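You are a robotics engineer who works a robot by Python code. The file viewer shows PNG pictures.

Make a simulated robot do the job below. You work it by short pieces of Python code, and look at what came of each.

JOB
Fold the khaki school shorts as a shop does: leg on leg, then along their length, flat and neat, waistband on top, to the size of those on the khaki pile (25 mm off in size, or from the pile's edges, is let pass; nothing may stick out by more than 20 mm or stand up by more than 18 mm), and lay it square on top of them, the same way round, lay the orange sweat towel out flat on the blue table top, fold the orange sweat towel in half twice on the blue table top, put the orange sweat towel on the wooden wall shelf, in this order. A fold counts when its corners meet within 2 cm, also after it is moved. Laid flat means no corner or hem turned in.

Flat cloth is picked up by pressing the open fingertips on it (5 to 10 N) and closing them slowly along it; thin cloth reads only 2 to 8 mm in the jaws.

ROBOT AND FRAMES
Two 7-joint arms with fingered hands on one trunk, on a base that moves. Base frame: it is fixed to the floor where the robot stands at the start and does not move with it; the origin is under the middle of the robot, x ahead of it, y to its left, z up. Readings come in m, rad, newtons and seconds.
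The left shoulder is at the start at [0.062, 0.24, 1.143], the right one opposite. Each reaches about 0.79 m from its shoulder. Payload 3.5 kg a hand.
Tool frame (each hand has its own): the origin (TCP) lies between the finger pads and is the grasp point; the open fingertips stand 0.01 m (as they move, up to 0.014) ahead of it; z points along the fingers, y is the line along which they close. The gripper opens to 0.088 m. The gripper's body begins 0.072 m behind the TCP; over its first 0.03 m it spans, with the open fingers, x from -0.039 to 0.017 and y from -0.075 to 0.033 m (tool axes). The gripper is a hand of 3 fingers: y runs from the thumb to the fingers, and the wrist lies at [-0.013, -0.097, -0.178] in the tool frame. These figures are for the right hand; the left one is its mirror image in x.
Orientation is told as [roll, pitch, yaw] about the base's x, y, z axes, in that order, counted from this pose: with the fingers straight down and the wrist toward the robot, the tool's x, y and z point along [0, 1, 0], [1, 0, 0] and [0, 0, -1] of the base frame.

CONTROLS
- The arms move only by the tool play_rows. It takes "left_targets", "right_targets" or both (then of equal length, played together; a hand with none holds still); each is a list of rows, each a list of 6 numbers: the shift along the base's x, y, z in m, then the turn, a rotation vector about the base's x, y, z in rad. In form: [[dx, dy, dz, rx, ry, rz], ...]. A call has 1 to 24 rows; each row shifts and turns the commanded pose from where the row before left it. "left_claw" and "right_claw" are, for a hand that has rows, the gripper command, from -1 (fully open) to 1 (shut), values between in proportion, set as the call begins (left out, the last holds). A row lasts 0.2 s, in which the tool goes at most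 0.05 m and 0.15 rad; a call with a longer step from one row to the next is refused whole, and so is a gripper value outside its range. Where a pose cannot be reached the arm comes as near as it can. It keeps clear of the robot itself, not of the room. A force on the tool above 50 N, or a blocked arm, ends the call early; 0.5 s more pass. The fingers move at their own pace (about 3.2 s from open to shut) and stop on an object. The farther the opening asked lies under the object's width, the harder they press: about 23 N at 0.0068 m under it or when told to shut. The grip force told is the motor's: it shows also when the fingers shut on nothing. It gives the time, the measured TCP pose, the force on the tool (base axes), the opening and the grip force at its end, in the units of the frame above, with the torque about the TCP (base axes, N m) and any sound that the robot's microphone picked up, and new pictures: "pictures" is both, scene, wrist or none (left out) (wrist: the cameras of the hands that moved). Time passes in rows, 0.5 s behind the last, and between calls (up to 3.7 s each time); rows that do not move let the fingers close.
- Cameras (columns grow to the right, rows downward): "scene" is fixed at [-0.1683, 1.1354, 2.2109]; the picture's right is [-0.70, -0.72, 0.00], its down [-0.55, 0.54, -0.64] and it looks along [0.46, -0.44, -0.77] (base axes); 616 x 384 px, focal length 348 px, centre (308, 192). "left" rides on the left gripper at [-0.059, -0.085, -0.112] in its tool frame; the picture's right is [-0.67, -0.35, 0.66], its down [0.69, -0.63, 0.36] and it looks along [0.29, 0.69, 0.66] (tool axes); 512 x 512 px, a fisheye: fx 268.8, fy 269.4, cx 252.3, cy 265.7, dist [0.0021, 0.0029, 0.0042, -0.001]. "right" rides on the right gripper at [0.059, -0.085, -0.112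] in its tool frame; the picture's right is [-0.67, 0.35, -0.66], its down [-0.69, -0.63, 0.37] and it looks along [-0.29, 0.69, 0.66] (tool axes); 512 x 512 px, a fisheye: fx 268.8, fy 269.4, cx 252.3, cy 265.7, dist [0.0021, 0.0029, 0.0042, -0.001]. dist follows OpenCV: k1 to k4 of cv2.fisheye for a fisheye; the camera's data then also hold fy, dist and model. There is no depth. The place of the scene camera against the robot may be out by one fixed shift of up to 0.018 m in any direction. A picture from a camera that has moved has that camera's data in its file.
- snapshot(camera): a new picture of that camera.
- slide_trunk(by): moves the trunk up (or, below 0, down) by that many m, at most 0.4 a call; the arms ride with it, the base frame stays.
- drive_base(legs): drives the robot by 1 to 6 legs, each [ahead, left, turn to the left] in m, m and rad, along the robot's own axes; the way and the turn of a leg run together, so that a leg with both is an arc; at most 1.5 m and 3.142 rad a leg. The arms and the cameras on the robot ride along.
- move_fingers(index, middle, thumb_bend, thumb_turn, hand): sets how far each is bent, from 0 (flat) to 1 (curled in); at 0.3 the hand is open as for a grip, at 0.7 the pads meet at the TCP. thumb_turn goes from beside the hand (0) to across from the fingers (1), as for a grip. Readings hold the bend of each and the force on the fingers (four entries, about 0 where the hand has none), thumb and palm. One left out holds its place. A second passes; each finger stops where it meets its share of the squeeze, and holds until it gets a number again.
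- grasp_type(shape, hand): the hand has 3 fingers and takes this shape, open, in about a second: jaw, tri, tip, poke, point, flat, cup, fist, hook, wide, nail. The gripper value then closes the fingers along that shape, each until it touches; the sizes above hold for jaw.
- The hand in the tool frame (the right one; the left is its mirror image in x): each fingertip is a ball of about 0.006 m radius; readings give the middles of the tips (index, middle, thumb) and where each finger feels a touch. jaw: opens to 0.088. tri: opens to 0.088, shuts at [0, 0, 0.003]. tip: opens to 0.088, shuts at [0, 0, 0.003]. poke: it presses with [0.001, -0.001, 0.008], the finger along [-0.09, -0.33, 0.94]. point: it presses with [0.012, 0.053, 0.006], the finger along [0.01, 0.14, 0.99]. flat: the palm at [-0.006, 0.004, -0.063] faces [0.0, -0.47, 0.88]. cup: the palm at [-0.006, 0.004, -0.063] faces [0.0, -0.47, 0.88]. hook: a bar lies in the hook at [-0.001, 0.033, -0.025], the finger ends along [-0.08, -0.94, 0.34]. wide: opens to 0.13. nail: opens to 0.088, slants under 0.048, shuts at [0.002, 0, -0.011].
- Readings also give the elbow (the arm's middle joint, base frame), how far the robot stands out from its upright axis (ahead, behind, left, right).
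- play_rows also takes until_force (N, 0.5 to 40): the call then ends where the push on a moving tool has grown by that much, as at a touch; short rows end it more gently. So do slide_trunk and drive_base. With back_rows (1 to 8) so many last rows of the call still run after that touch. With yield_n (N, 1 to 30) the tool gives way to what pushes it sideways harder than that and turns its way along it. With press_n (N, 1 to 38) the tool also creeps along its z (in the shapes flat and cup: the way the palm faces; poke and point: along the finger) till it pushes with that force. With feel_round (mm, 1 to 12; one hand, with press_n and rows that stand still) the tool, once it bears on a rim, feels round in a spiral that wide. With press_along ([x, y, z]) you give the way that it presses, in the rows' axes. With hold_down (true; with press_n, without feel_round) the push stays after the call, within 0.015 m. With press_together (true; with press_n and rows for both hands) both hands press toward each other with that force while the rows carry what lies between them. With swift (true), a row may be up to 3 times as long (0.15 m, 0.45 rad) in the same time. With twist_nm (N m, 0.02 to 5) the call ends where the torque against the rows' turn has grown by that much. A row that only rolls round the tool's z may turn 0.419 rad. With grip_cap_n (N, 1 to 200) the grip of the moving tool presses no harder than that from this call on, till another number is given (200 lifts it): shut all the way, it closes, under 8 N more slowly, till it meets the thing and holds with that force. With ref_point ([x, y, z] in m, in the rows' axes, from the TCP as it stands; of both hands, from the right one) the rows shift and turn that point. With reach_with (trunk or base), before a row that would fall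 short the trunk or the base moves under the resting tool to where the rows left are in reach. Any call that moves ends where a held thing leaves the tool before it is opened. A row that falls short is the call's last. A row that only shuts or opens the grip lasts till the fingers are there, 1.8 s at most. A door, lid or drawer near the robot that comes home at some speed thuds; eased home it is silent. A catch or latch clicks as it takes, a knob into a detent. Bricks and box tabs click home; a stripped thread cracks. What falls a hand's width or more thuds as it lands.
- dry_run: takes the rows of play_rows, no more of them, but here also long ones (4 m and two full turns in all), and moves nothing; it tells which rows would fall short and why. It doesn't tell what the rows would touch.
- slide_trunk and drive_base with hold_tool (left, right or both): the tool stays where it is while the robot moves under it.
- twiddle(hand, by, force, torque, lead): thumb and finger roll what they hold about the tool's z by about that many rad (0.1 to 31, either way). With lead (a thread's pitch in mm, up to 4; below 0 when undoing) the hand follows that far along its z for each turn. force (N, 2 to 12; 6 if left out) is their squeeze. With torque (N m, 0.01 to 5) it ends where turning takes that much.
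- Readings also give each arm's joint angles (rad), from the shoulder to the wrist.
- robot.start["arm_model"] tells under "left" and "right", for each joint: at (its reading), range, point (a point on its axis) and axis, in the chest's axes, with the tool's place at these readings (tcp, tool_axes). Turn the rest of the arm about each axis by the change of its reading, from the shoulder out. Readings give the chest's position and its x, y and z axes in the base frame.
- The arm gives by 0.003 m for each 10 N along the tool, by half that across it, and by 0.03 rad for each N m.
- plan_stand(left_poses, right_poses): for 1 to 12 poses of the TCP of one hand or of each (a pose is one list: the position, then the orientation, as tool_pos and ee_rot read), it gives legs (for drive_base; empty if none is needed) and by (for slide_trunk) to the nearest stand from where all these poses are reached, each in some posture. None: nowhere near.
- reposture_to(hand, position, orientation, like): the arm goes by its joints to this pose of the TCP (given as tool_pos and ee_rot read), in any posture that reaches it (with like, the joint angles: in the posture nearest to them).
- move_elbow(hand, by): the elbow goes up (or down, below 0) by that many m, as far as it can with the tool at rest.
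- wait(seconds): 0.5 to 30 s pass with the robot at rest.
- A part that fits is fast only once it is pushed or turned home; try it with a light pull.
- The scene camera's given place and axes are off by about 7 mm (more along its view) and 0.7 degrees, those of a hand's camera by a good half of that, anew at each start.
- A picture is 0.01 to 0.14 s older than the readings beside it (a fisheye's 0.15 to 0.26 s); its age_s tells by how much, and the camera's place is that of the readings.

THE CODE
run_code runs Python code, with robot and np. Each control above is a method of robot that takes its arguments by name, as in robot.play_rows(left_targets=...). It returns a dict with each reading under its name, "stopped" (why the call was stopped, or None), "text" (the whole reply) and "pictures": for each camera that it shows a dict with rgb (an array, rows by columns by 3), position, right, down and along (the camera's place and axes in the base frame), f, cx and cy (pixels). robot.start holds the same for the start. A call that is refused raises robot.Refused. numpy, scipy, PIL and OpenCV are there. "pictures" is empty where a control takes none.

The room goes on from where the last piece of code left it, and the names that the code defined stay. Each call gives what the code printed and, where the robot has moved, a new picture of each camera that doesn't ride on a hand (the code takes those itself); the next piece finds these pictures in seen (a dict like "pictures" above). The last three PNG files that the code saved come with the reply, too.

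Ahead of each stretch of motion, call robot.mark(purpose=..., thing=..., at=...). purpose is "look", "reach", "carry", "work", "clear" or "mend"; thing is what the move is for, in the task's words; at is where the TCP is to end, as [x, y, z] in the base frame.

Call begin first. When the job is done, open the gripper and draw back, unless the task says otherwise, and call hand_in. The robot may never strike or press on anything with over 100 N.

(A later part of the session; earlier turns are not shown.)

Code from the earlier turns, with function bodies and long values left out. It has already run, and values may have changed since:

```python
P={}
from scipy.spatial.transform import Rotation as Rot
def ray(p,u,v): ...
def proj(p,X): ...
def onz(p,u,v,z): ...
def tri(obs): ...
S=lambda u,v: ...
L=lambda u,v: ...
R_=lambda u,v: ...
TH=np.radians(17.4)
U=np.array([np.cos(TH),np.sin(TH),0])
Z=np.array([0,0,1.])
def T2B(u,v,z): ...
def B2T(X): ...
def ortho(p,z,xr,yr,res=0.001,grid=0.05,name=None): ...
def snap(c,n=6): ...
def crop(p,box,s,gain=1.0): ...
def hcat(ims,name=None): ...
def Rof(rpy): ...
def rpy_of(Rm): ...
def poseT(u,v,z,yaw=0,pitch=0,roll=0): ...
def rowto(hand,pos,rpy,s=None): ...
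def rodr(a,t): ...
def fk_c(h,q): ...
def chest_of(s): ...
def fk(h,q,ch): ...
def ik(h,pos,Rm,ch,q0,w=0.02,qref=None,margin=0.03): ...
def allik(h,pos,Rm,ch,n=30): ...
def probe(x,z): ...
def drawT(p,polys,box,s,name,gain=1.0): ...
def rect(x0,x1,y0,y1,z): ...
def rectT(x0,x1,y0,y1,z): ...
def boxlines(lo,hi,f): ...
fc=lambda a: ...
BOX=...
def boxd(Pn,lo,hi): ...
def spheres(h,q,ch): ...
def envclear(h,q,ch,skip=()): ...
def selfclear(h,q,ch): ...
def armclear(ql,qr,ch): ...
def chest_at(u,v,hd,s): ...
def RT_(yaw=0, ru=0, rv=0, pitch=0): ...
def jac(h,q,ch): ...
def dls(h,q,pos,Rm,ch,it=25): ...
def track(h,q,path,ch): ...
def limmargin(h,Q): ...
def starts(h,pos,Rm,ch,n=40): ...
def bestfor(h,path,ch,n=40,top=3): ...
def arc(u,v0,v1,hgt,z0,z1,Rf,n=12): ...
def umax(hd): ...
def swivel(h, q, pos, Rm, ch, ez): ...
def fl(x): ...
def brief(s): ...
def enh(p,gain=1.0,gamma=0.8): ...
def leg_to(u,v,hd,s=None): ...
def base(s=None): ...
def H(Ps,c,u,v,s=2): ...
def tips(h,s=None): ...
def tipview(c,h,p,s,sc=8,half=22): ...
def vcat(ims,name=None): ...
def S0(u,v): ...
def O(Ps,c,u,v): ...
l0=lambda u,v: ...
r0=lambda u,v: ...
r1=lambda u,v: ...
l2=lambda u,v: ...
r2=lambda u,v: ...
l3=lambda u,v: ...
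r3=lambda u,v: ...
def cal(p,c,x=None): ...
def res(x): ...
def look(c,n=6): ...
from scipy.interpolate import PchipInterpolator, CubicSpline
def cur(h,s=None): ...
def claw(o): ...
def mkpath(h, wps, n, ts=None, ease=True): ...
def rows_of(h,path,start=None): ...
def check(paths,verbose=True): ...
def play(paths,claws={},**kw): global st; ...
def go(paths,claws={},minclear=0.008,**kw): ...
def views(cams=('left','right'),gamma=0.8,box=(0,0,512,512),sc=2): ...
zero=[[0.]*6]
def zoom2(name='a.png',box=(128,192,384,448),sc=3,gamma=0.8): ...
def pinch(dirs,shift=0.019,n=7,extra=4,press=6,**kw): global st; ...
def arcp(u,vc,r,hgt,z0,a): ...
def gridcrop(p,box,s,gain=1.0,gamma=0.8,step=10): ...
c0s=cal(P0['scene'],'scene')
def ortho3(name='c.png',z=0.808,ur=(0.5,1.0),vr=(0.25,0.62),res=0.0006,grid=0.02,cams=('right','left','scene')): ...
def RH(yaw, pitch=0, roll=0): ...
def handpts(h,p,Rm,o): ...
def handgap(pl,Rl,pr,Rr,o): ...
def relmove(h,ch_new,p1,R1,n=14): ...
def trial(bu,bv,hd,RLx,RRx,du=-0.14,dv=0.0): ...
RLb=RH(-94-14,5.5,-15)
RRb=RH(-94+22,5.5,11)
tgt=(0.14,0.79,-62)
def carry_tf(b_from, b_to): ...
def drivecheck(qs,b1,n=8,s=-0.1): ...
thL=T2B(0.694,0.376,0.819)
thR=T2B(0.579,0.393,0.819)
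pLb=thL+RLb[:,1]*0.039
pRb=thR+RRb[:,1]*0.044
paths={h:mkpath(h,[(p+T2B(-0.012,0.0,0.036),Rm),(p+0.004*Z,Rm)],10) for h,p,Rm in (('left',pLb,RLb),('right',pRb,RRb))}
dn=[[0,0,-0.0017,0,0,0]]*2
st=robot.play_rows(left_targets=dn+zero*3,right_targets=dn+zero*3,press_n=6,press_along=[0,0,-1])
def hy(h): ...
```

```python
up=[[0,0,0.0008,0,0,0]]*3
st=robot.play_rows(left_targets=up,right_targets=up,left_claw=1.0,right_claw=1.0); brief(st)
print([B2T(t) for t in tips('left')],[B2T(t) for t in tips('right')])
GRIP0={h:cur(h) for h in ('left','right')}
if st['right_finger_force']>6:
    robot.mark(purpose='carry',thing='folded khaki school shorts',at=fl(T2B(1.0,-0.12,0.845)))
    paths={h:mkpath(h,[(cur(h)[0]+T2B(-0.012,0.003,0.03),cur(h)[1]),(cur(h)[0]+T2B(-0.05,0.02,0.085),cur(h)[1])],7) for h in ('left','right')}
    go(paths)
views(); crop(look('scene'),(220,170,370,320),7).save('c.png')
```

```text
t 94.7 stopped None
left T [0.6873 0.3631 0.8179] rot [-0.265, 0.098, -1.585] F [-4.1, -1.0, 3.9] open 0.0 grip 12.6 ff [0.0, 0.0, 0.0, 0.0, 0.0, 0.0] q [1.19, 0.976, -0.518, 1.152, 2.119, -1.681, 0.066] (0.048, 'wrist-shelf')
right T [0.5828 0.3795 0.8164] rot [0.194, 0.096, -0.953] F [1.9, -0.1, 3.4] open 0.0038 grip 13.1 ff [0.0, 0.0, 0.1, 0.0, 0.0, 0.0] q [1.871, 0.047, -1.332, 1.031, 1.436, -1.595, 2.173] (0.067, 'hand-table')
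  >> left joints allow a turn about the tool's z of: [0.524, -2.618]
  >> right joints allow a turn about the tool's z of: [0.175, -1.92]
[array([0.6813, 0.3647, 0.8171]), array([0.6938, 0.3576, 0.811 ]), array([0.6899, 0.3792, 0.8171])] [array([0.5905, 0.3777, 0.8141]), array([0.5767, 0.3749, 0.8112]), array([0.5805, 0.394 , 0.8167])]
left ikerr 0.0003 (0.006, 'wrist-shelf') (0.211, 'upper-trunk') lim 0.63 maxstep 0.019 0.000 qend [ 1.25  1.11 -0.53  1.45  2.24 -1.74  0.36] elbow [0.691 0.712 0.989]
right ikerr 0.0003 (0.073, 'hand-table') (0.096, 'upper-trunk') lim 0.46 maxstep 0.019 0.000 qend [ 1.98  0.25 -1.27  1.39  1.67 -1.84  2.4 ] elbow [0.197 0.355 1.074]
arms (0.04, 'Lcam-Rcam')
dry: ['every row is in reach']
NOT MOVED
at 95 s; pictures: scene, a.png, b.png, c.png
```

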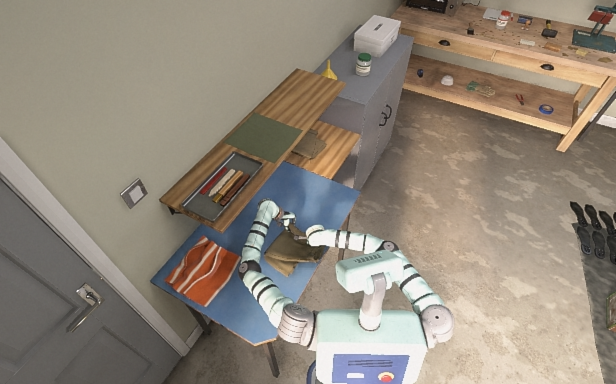

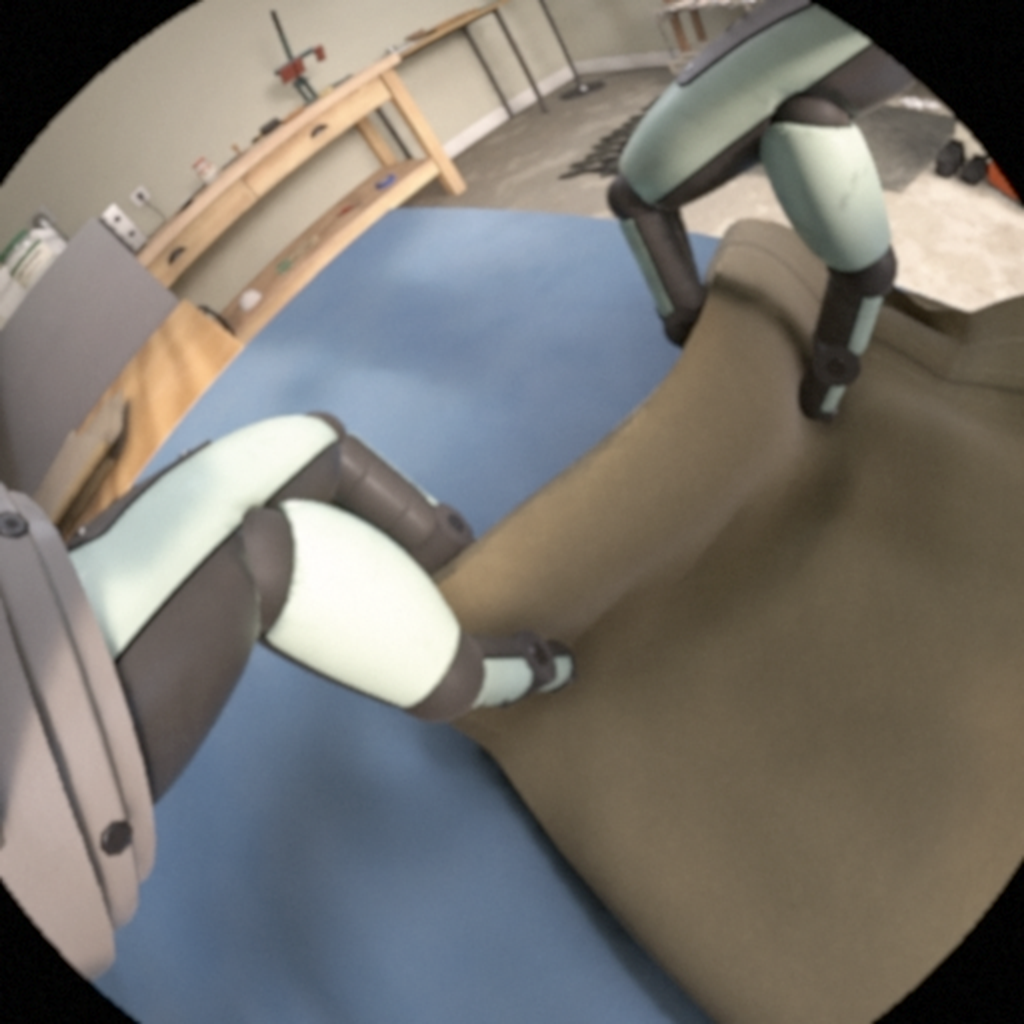

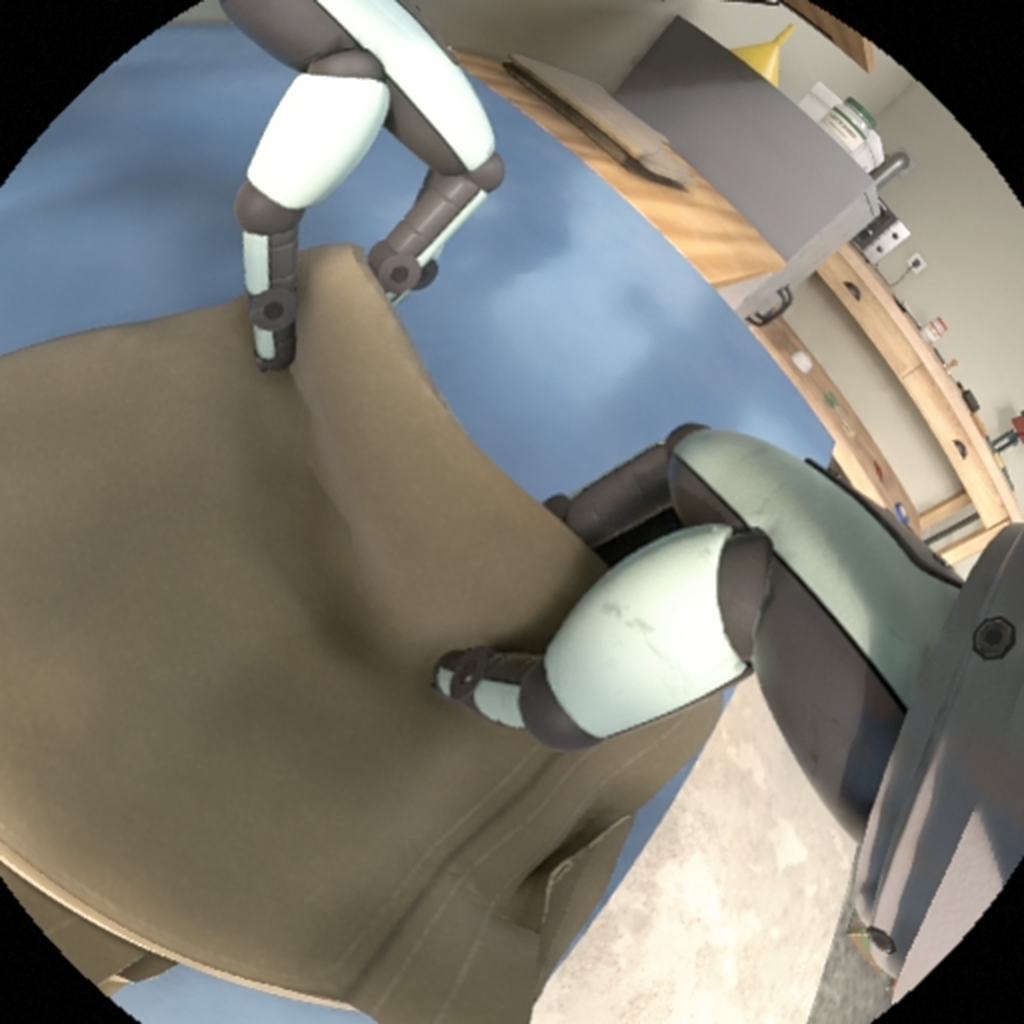

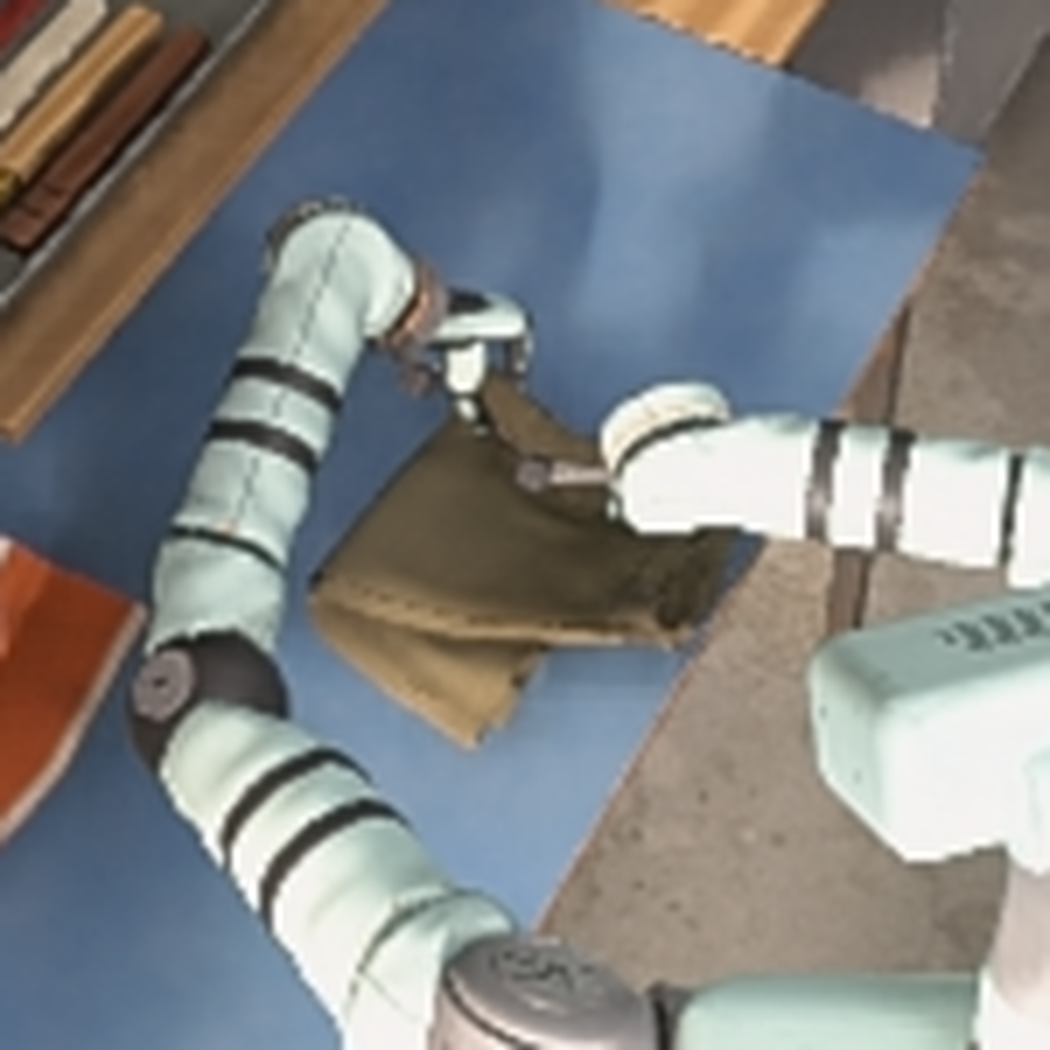

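```python
paths={h:mkpath(h,[(cur(h)[0]+T2B(-0.018,0.003,0.03),cur(h)[1]),(cur(h)[0]+T2B(-0.062,0.02,0.085),cur(h)[1])],7) for h in ('left','right')}
if go(paths):
    views(); crop(look('scene'),(220,170,370,320),7).save('c.png')
```

```text
left ikerr 0.0003 (0.015, 'wrist-shelf') (0.211, 'upper-trunk') lim 0.64 maxstep 0.020 0.000 qend [ 1.24  1.12 -0.53  1.49  2.22 -1.72  0.39] elbow [0.691 0.713 0.988]
right ikerr 0.0003 (0.072, 'hand-table') (0.097, 'upper-trunk') lim 0.46 maxstep 0.020 0.000 qend [ 1.98  0.29 -1.28  1.46  1.68 -1.85  2.43] elbow [0.188 0.348 1.076]
arms (0.04, 'Lcam-Rcam')
dry: ['every row is in reach']
t 96.6 stopped None
left T [0.625  0.3832 0.9022] rot [-0.264, 0.096, -1.585] F [-6.7, -0.9, -1.7] open 0.0 grip 12.7 ff [0.1, 0.1, 0.1, 0.0, 0.0, 0.1] q [1.243, 1.122, -0.536, 1.51, 2.222, -1.71, 0.401] (0.022, 'wrist-shelf')
right T [0.5206 0.3994 0.9002] rot [0.194, 0.092, -0.953] F [6.8, 1.5, -0.4] open 0.0 grip 12.8 ff [0.0, 0.0, 0.1, 0.0, 0.0, 0.0] q [1.979, 0.298, -1.279, 1.48, 1.681, -1.862, 2.447] (0.15, 'hand-table')
  >> left joints allow a turn about the tool's z of: [0.873, -2.443]
  >> right joints allow a turn about the tool's z of: [0.698, -2.618]
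at 97 s; pictures: scene, a.png, b.png, c.png
```

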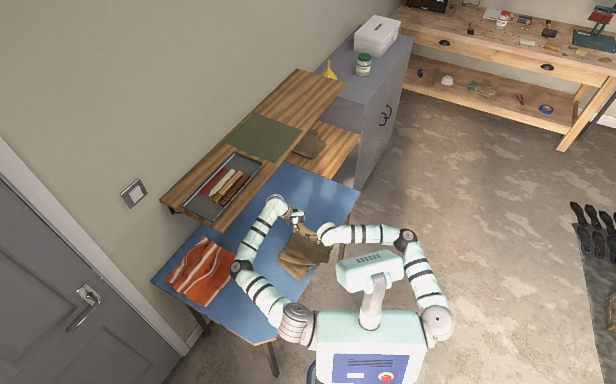

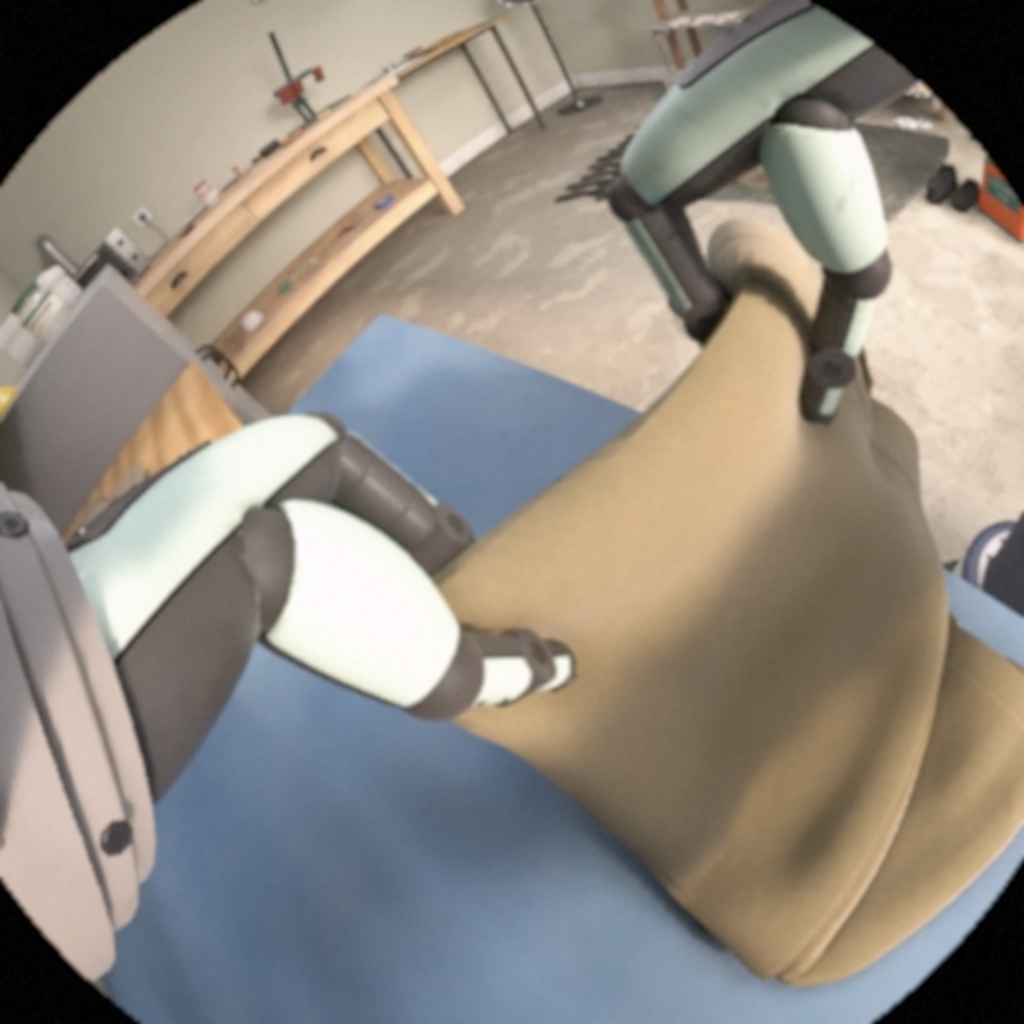

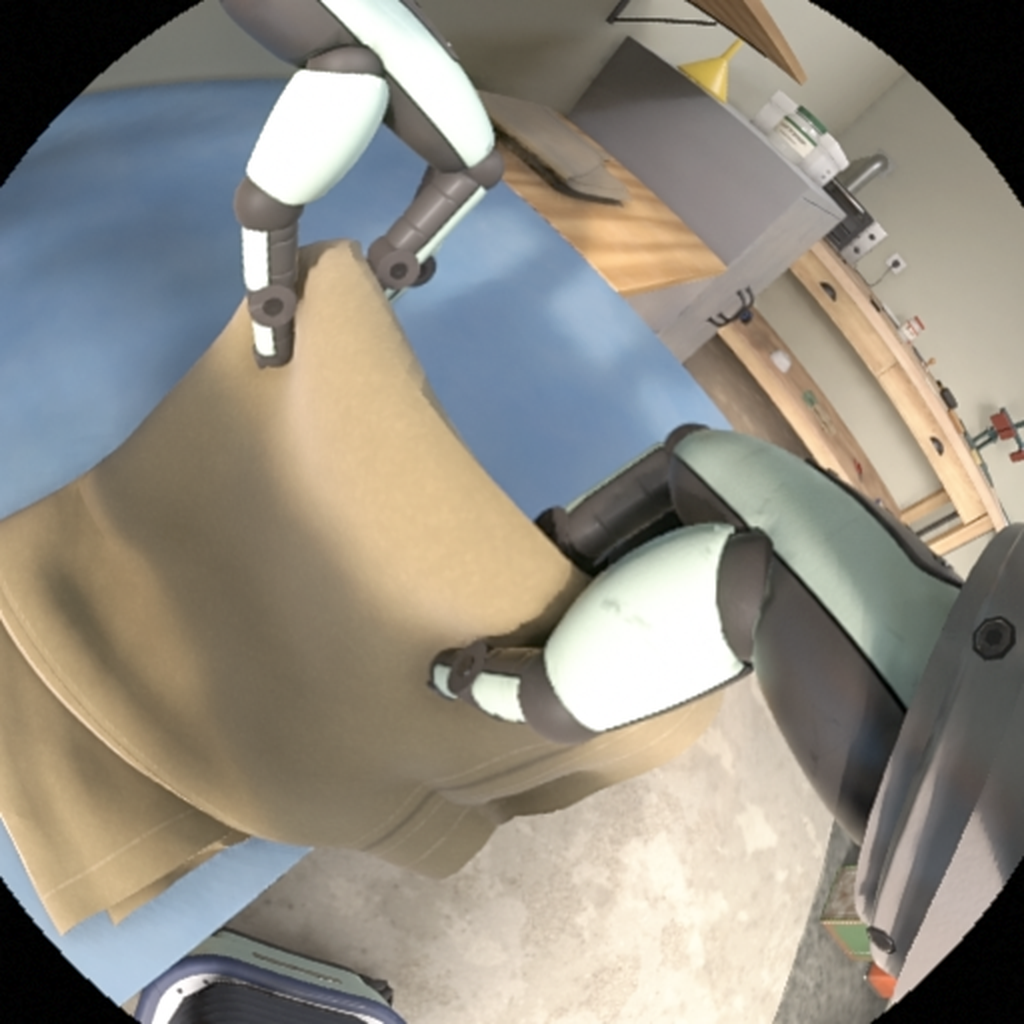

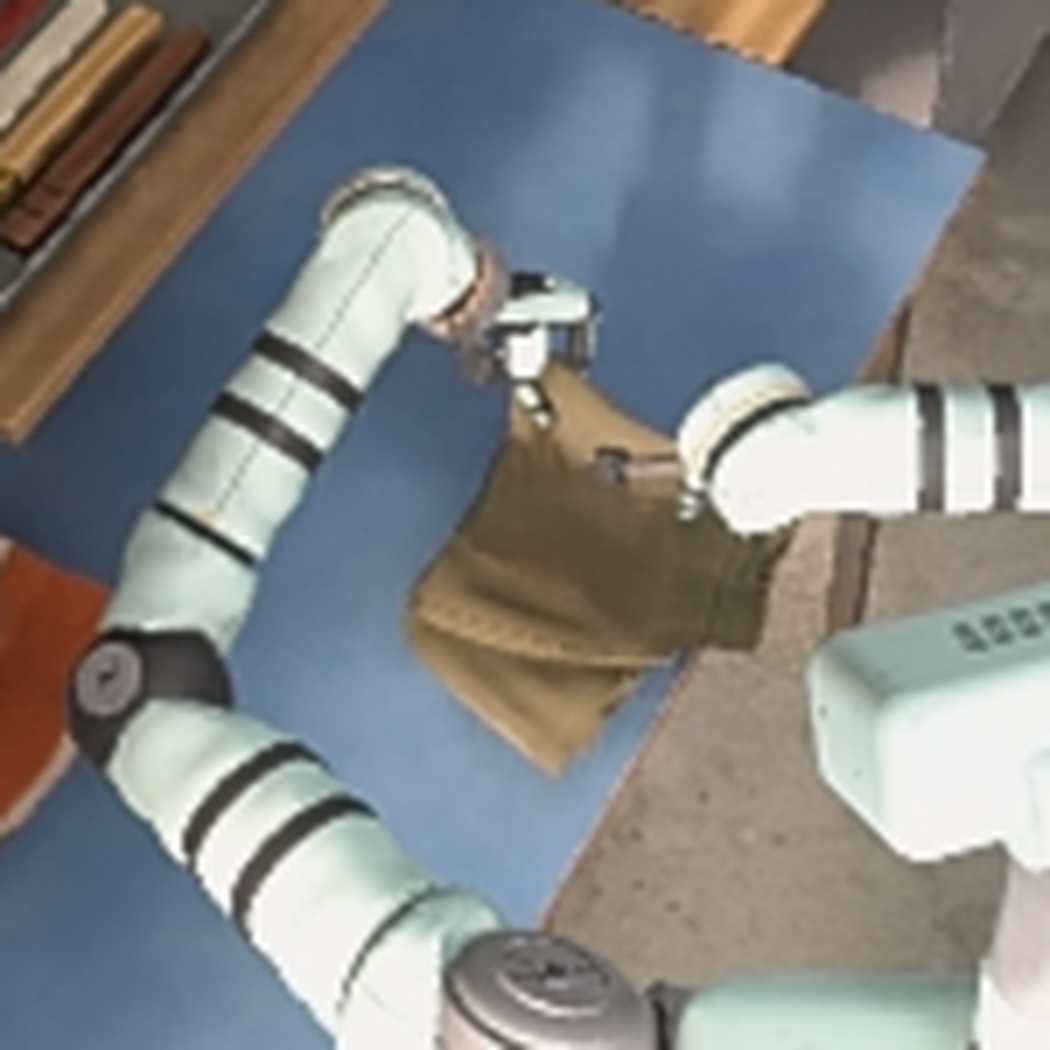

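```python
BOX['pile']=([0.80,-0.32,0.79],[1.06,-0.09,0.826])
def setpair(yaw,squeeze=0.0):
    global PAIR
    (pl,Rl),(pr,Rr)=cur('left'),cur('right'); mid=(pl+pr)/2; F=Rot.from_euler('z',TH+np.radians(yaw)).as_matrix()
    d=(pl-pr)/np.linalg.norm(pl-pr)
    PAIR={'left':(F.T@(pl-d*squeeze/2-mid),F.T@Rl),'right':(F.T@(pr+d*squeeze/2-mid),F.T@Rr)}
def pair(h,u,v,z,yaw,pitch=0,roll=0):
    F=Rot.from_euler('xyz',[np.radians(roll),np.radians(pitch),TH+np.radians(yaw)]).as_matrix(); o,Rm=PAIR[h]
    return T2B(u,v,z)+F@o,F@Rm
def pairpath(wps,n,start=None,ts=None,ease=True):
    Wp=np.array(([start] if start is not None else [])+list(wps),float)
    if ts is None:
        d=np.linalg.norm(np.diff(Wp[:,:3],axis=0),axis=1)+0.2*np.radians(np.linalg.norm(np.diff(Wp[:,3:],axis=0),axis=1))+1e-6; ts=np.cumsum(d)/d.sum()
    s=np.linspace(0,1,n+1)[1:]
    if ease: s=0.45*s+0.55*(1-np.cos(np.pi*s))/2
    X=PchipInterpolator(np.r_[0,ts],Wp)(s)
    return {h:[pair(h,*x) for x in X] for h in ('left','right')}
def mid(): return B2T((cur('left')[0]+cur('right')[0])/2)
# the bundle's middle edge ran from (0.715,0.313) to (0.50,0.331): its outward normal has yaw
YAW0=-90-np.degrees(np.arctan2(0.018,0.215))*-1*-1; print(YAW0)
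# where the bundle's corner lay against the pair's middle at the pinch
m0=B2T((GRIP0['left'][0]+GRIP0['right'][0])/2); print('mid at pinch',m0)
for nm,yw in (('a',-85.2),('b',-94.8)):
    n_=np.array([np.cos(np.radians(yw)),np.sin(np.radians(yw))]); e_=np.array([0.215,-0.018]); print(nm,n_@e_)
```

```text
-94.78569549237494
mid at pinch [0.6351 0.3713 0.8172]
a 0.035927607782938895
b -5.386484995671797e-05
at 97 s; pictures: none, as the robot has not moved
```

```python
setpair(-94.8,squeeze=0.003)
m=mid()
paths=pairpath([(0.565,0.405,0.97,-88,0),(0.535,0.365,1.035,-62,0)],13,start=(m[0],m[1],m[2],-94.8,0))
print([B2T(onz(c0s,u,v,0)) for u,v in ((570,203),(585,260),(600,380))])
w,ok=check(paths)
qs={h:track(h,np.array(st[h+'_joint angles']),paths[h],chest_of(st))[0][-1] for h in paths}
drivecheck(qs,(0.115,-0.175,0))
```

```text
[array([-0.847 , -1.3743,  0.    ]), array([-0.9704, -0.8607,  0.    ]), array([-1.0719, -0.0478,  0.    ])]
left ikerr 0.0004 (0.02, 'wrist-shelf') (0.22, 'upper-trunk') lim 0.56 maxstep 0.017 0.067 qend [ 1.59  1.29 -0.69  1.76  2.14 -1.75  1.28] elbow [0.695 0.722 1.081]
right ikerr 0.0003 (0.157, 'hand-table') (0.11, 'upper-trunk') lim 0.57 maxstep 0.016 0.067 qend [ 1.96  0.49 -0.9   1.39  1.86 -1.83  1.55] elbow [0.137 0.315 1.097]
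arms (0.038, 'Lcam-Rcam')
dry: ['every row is in reach']
[  0.139   0.791 -62.15 ] [((0.029, 'fore-shelf'), array([0.582, 0.386, 1.036])), ((0.258, 'fing-shelf'), array([0.488, 0.344, 1.034]))]
[  0.071   0.663 -53.272] [((0.079, 'fore-shelf'), array([0.571, 0.331, 1.036])), ((0.257, 'fing-shelf'), array([0.485, 0.275, 1.034]))]
[  0.023   0.527 -44.393] [((0.135, 'fore-shelf'), array([0.569, 0.275, 1.036])), ((0.246, 'fing-shelf'), array([0.492, 0.207, 1.034]))]
[ -0.003   0.384 -35.515] [((0.16, 'fing-shelf'), array([0.575, 0.22 , 1.036])), ((0.226, 'fing-shelf'), array([0.51 , 0.141, 1.034]))]
[ -0.006   0.239 -26.637] [((0.143, 'fing-shelf'), array([0.59 , 0.166, 1.036])), ((0.196, 'fing-shelf'), array([0.537, 0.078, 1.034]))]
[  0.013   0.095 -17.759] [((0.119, 'fing-shelf'), array([0.612, 0.115, 1.036])), ((0.158, 'fing-shelf'), array([0.575, 0.02 , 1.034]))]
[ 0.053 -0.044 -8.88 ] [((0.089, 'fing-shelf'), array([0.643, 0.069, 1.036])), ((0.112, 'fing-shelf'), array([ 0.62 , -0.032,  1.034]))]
[ 0.115 -0.175 -0.002] [((0.054, 'fing-shelf'), array([0.68 , 0.027, 1.036])), ((0.062, 'fing-shelf'), array([ 0.673, -0.075,  1.034]))]
at 97 s; pictures: scene
```

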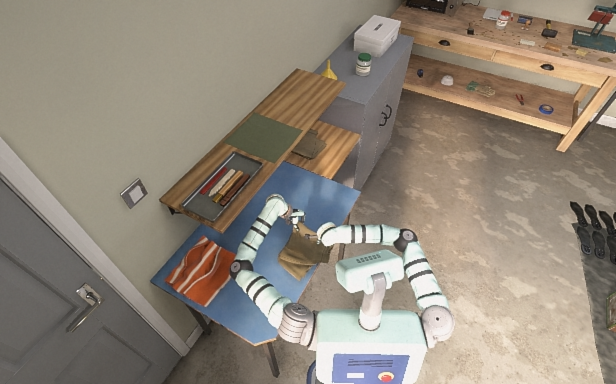

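```python
play(paths)
views(); crop(look('scene'),(220,150,370,300),7).save('c.png')
```

```text
t 100.2 stopped None
left T [0.5829 0.3847 1.0367] rot [-0.265, 0.096, -1.009] F [-1.7, -4.9, 0.9] open 0.0 grip 13.2 ff [0.0, 0.1, 0.0, 0.0, 0.0, 0.1] q [1.613, 1.297, -0.707, 1.756, 2.15, -1.745, 1.283] (0.029, 'fore-shelf')
right T [0.4877 0.3433 1.034 ] rot [0.196, 0.098, -0.379] F [2.7, 3.1, -0.6] open 0.0 grip 13.2 ff [0.0, 0.0, 0.1, 0.0, 0.0, 0.0] q [1.974, 0.497, -0.918, 1.389, 1.883, -1.824, 1.545] (0.26, 'fing-shelf')
  >> left joints allow a turn about the tool's z of: [1.396, -1.571]
  >> right joints allow a turn about the tool's z of: [1.047, -1.571]
at 101 s; pictures: scene, a.png, b.png, c.png
```

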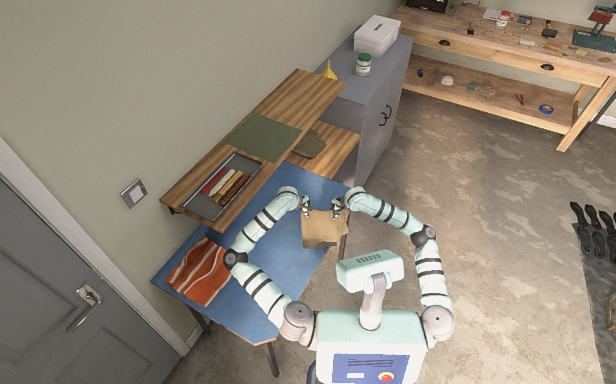

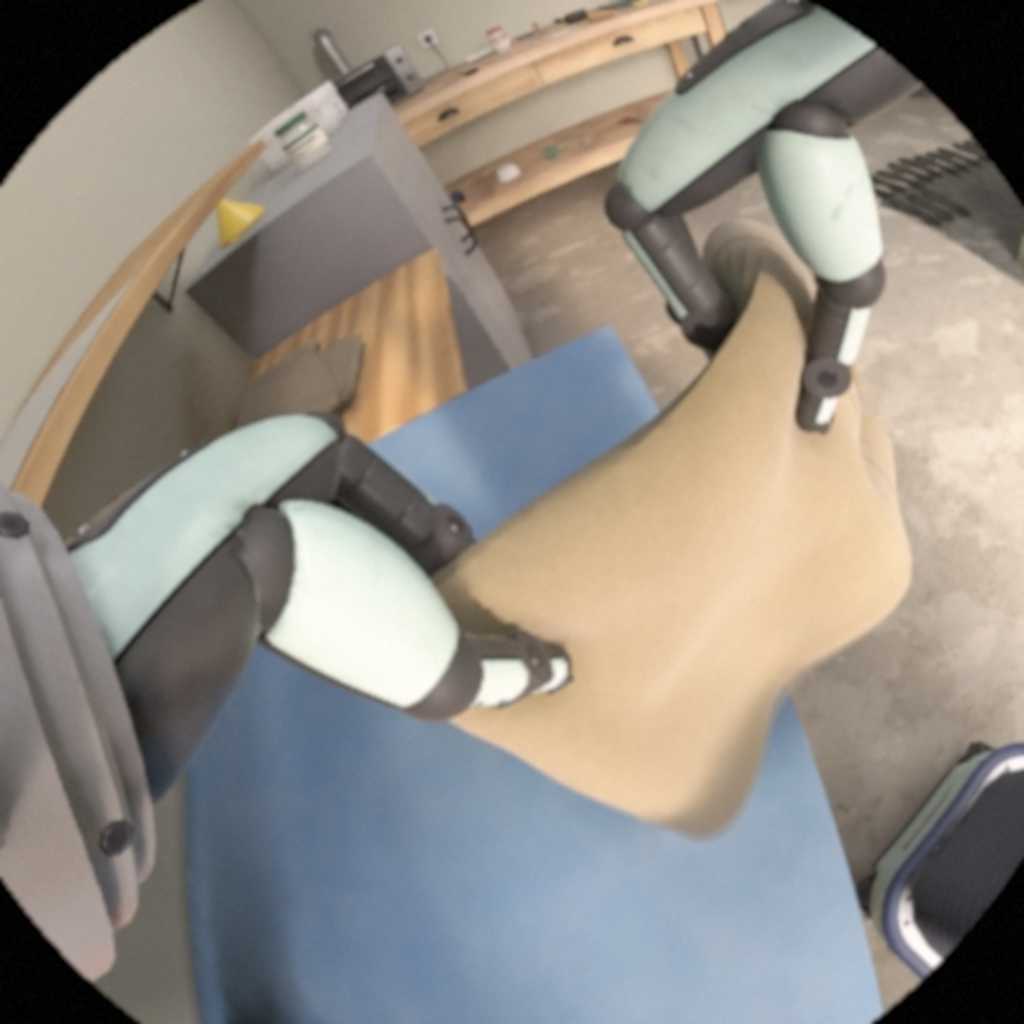

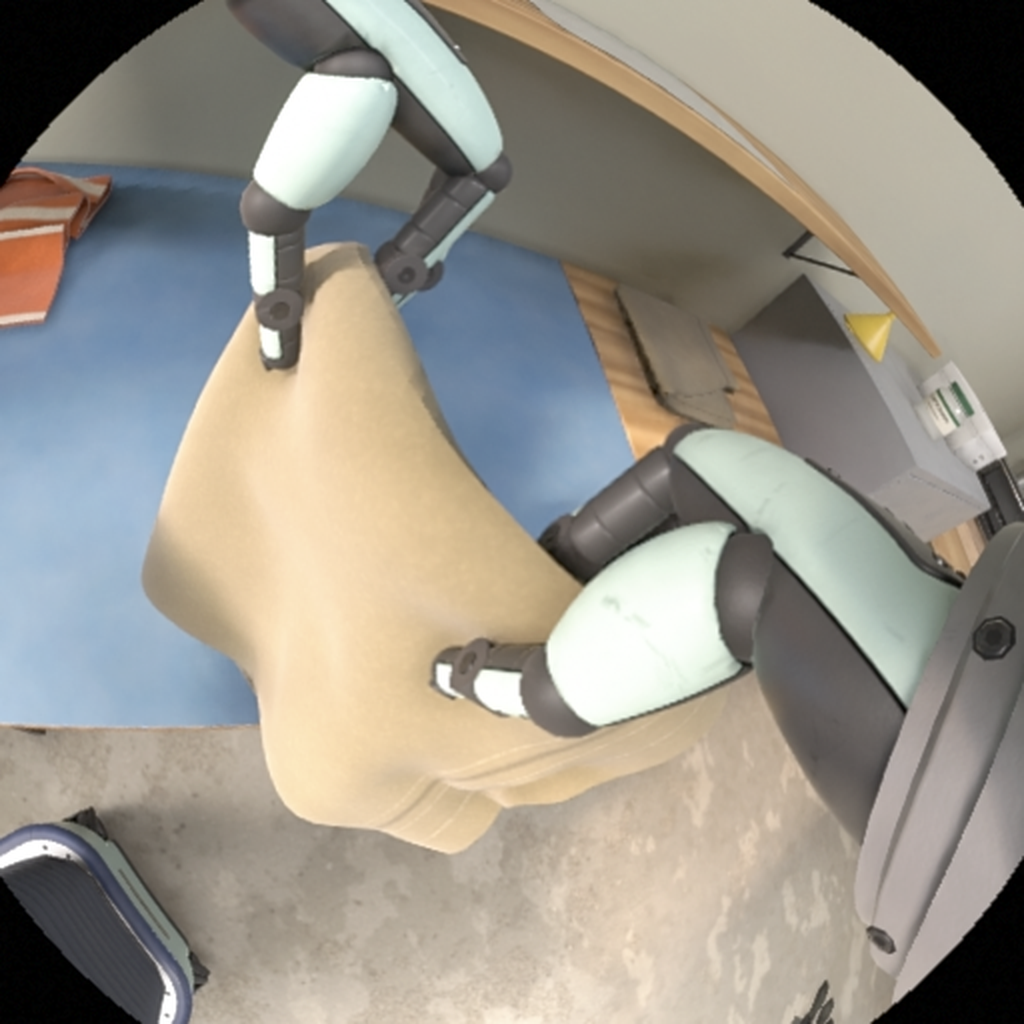

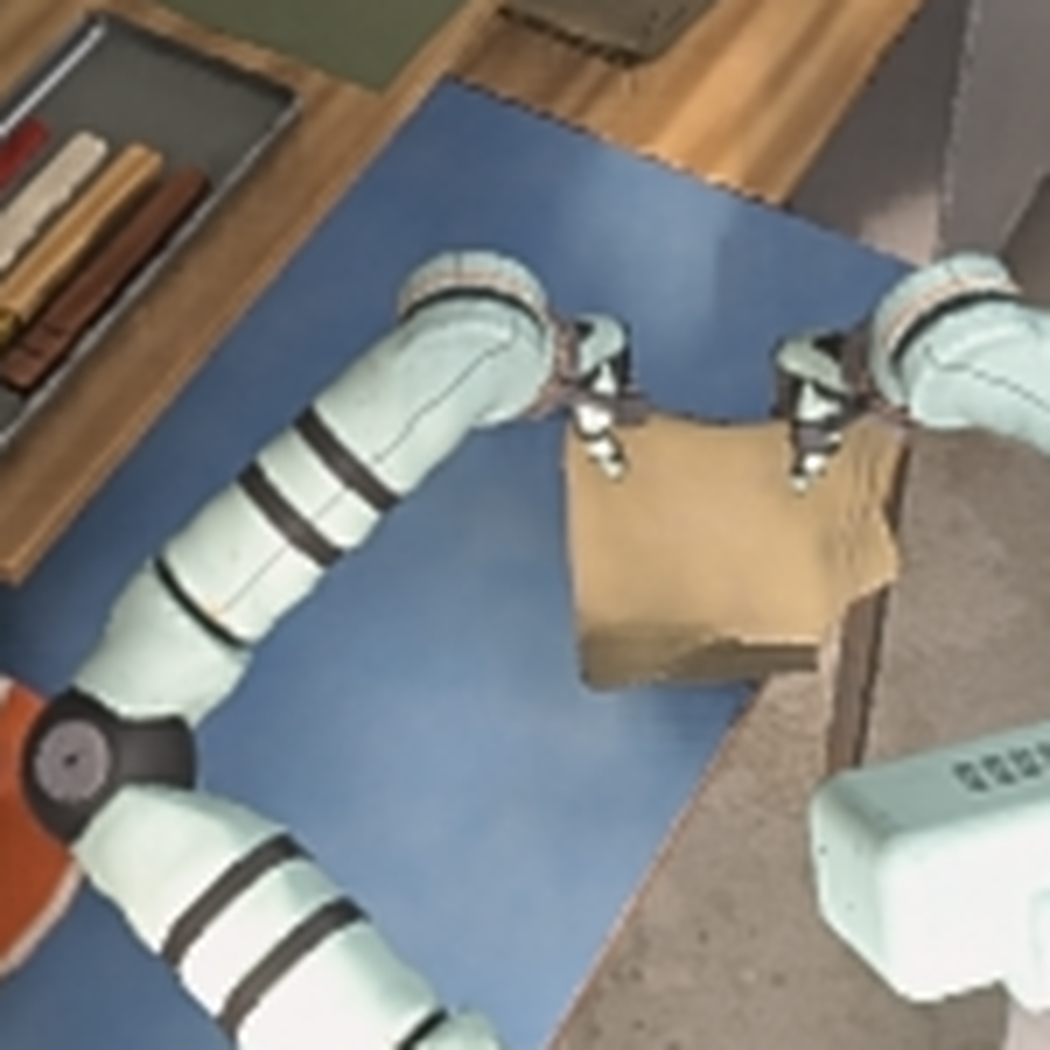

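```python
st=robot.drive_base(legs=[leg_to(0.115,-0.175,0)]); brief(st); print(base(),mid())
views(); crop(look('scene'),(250,90,400,240),7).save('c.png')
P9=dict(P)
```

```text
t 106.9 stopped None
left T [0.6857 0.032  1.0366] rot [-0.265, 0.094, 0.08] F [0.9, -2.8, -0.1] open 0.0 grip 13.1 ff [0.0, 0.0, 0.1, 0.0, 0.0, 0.1] q [1.609, 1.299, -0.703, 1.759, 2.15, -1.744, 1.281] (0.049, 'fing-shelf')
right T [ 0.6784 -0.0712  1.0344] rot [0.192, 0.098, 0.712] F [0.7, 2.8, -1.5] open 0.0 grip 12.7 ff [0.1, 0.1, 0.1, 0.0, 0.1, 0.0] q [1.974, 0.497, -0.92, 1.391, 1.881, -1.826, 1.55] (0.057, 'fing-shelf')
  >> cut short: leg 1
(np.float64(0.1228), np.float64(-0.1729), np.float64(0.48)) [ 0.682  -0.0196  1.0355]
at 109 s; pictures: scene, a.png, b.png, c.png
```

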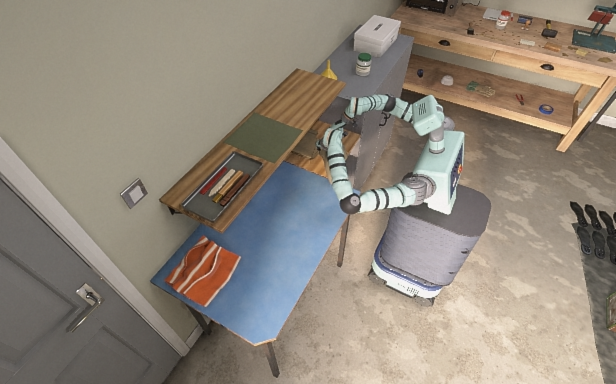

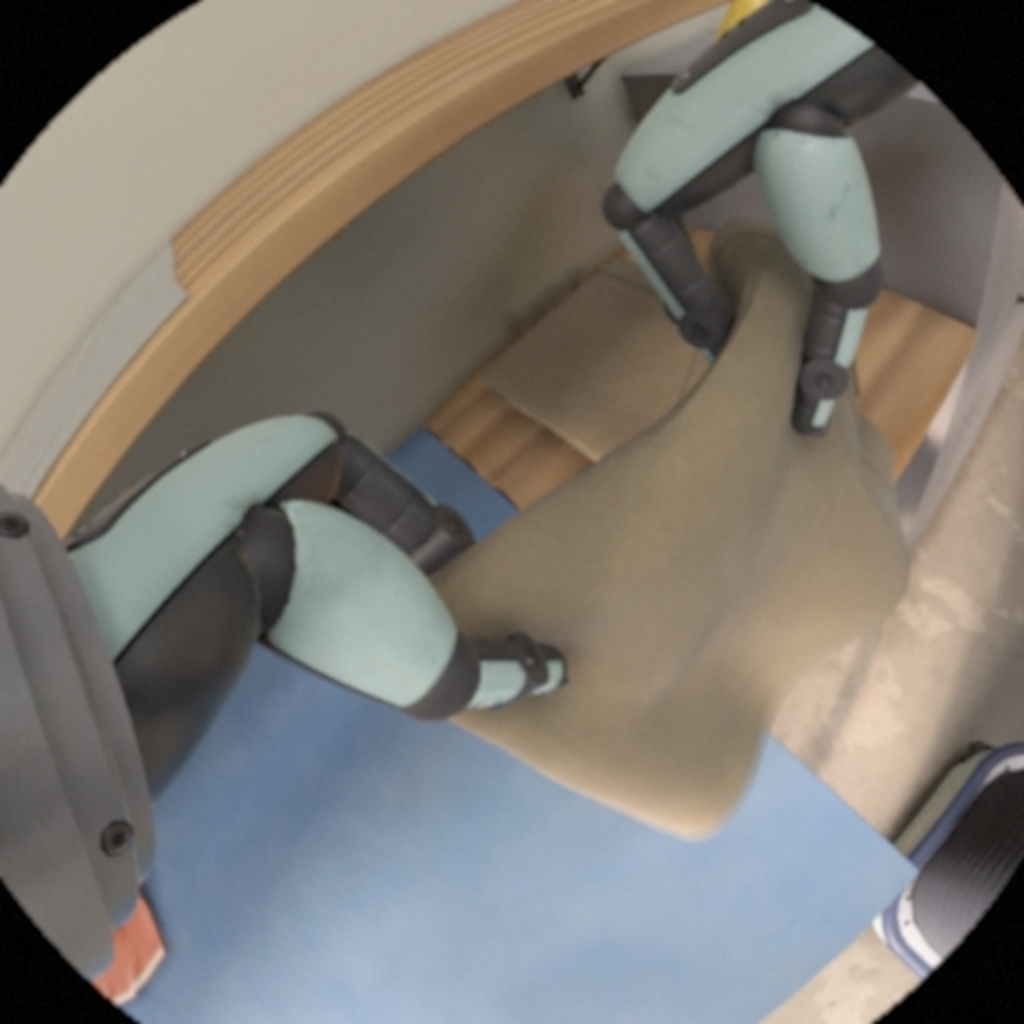

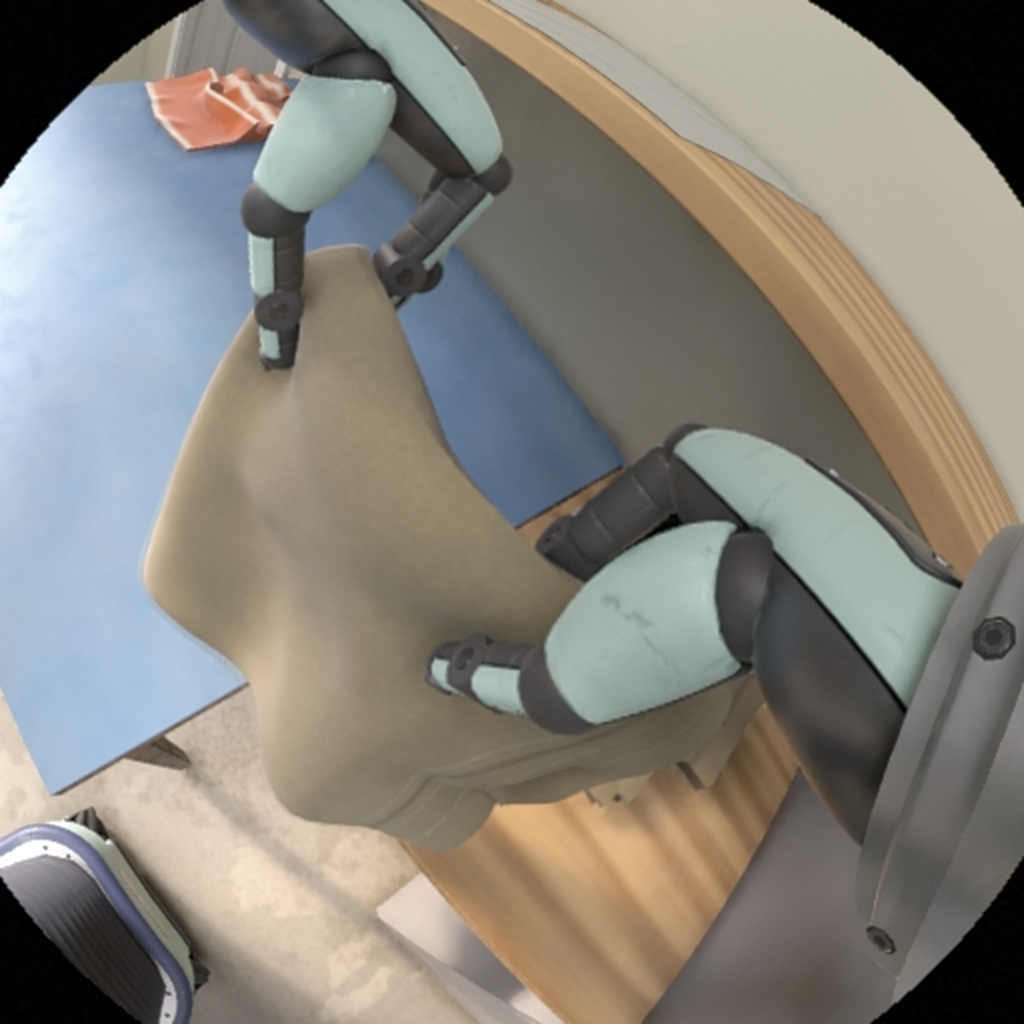

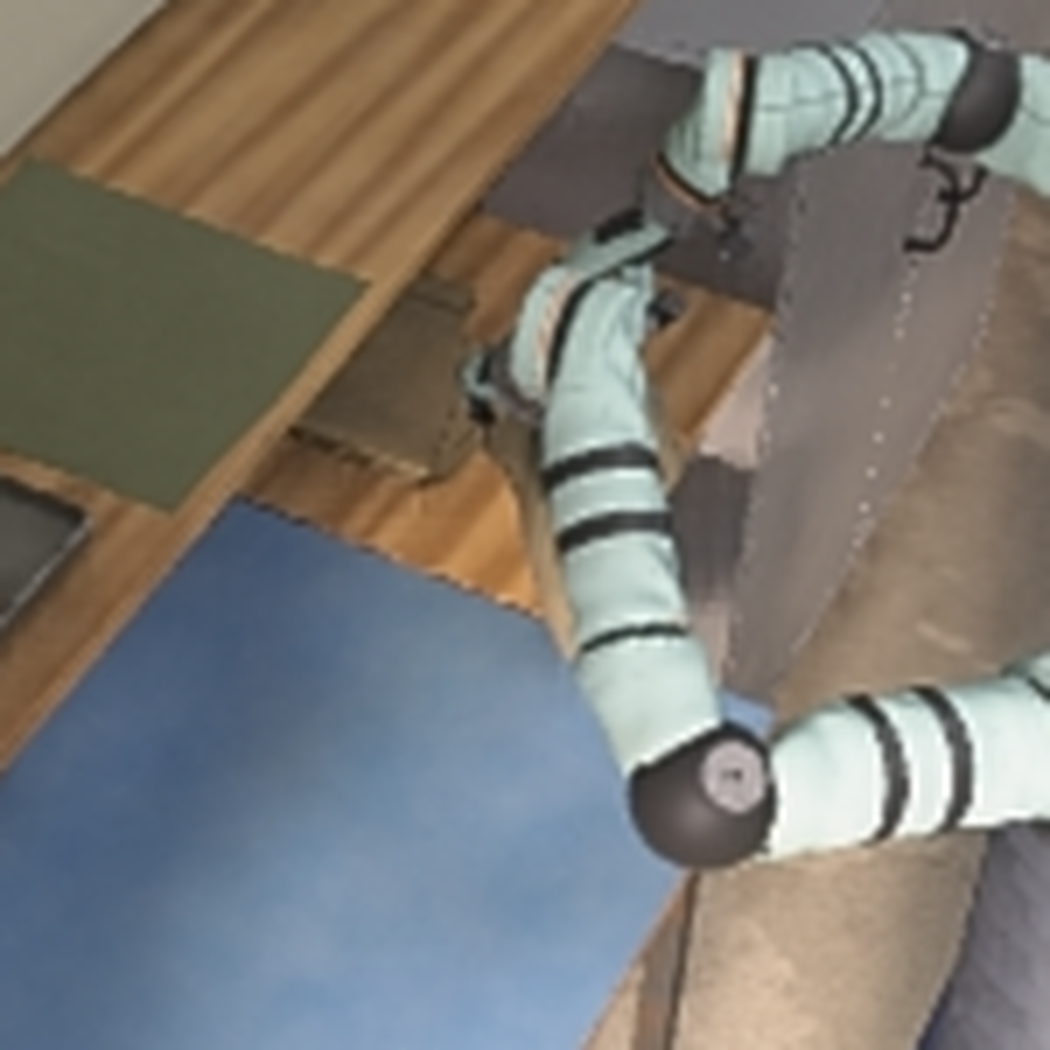

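```python
print([l for l in st['text'].split('\n') if 'short' in l or 'bump' in l or 'sound' in l])
m=mid(); yw=base()[2]
pa=pairpath([(0.69,-0.11,1.03,0,-4),(0.70,-0.178,1.0,0,-12),(0.74,-0.18,0.922,0,-22)],15,start=(m[0],m[1],m[2],yw,0))
check(pa)
ch=chest_of(st); qs={h:track(h,np.array(st[h+'_joint angles']),pa[h],ch)[0][-1] for h in pa}
for bu in (0.26,0.275):
    du=bu-base()[0]; ch2=(ch[0]+du*U,ch[1])
    print([(h,envclear(h,qs[h],ch2)) for h in qs])
    pb=pairpath([(0.93,-0.18,0.90,0,-20),(0.98,-0.18,0.872,0,-12),(1.008,-0.18,0.85,0,-5)],10,start=(0.74+du,-0.18,0.922,0,-22))
    for h in pb:
        Q,e=track(h,qs[h],pb[h],ch2); print(h,e,[envclear(h,q,ch2) for q in Q],np.round(Q[-1],2),B2T(fk(h,Q[-1],ch2)[2][3]))
```

```text
['cut short: leg 1']
left ikerr 0.0002 (0.046, 'fing-shelf') (0.178, 'wrist-trunk') lim 0.62 maxstep 0.026 0.043 qend [ 1.47  0.86 -0.89  1.87  1.17 -1.42  1.5 ] elbow [0.505 0.202 0.994]
right ikerr 0.0002 (0.054, 'fing-shelf') (0.136, 'upper-trunk') lim 0.60 maxstep 0.026 0.043 qend [ 1.39  0.86 -0.77  1.89  1.23 -1.47  1.26] elbow [ 0.502 -0.553  0.975]
arms (0.037, 'Lcam-Rcam')
dry: ['every row is in reach']
[('left', (-0.009, 'wrist-shelf')), ('right', (-0.048, 'fore-cab'))]
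left 8.419807453792476e-05 [(-0.012, 'wrist-shelf'), (-0.011, 'wrist-shelf'), (-0.005, 'wrist-shelf'), (0.001, 'wrist-shelf'), (0.005, 'wrist-shelf'), (0.008, 'wrist-shelf'), (0.012, 'wrist-shelf'), (0.016, 'wrist-shelf'), (0.02, 'wrist-shelf'), (0.022, 'wrist-shelf')] [ 1.64  0.47 -0.89  0.77  1.51 -1.19  0.75] [0.6774 0.0786 0.9989]
right 6.568739135856819e-05 [(-0.051, 'fore-cab'), (-0.055, 'fore-cab'), (-0.059, 'fore-cab'), (-0.065, 'fore-cab'), (-0.072, 'fore-cab'), (-0.071, 'fore-cab'), (-0.059, 'fore-cab'), (-0.059, 'fore-cab'), (-0.057, 'fore-cab'), (-0.045, 'fore-cab')] [ 1.59  0.5  -0.79  0.83  1.5  -1.28  0.57] [ 0.6785 -0.4349  0.9888]
[('left', (-0.017, 'wrist-shelf')), ('right', (-0.062, 'fore-cab'))]
left 0.0003559496575874622 [(-0.014, 'wrist-shelf'), (-0.009, 'wrist-shelf'), (-0.003, 'wrist-shelf'), (0.002, 'wrist-shelf'), (0.006, 'wrist-shelf'), (0.009, 'wrist-shelf'), (0.013, 'wrist-shelf'), (0.017, 'wrist-shelf'), (0.02, 'wrist-shelf'), (0.022, 'wrist-shelf')] [ 1.6   0.53 -0.91  0.93  1.49 -1.22  0.86] [0.6896 0.0987 0.9927]
right 0.0003567200238530089 [(-0.064, 'fore-cab'), (-0.067, 'fore-cab'), (-0.072, 'fore-cab'), (-0.075, 'fore-cab'), (-0.075, 'fore-cab'), (-0.074, 'fore-cab'), (-0.069, 'fore-cab'), (-0.072, 'fore-cab'), (-0.071, 'fore-cab'), (-0.062, 'fore-cab')] [ 1.55  0.55 -0.8   0.97  1.49 -1.31  0.67] [ 0.6898 -0.4531  0.9814]
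at 109 s; pictures: scene
```

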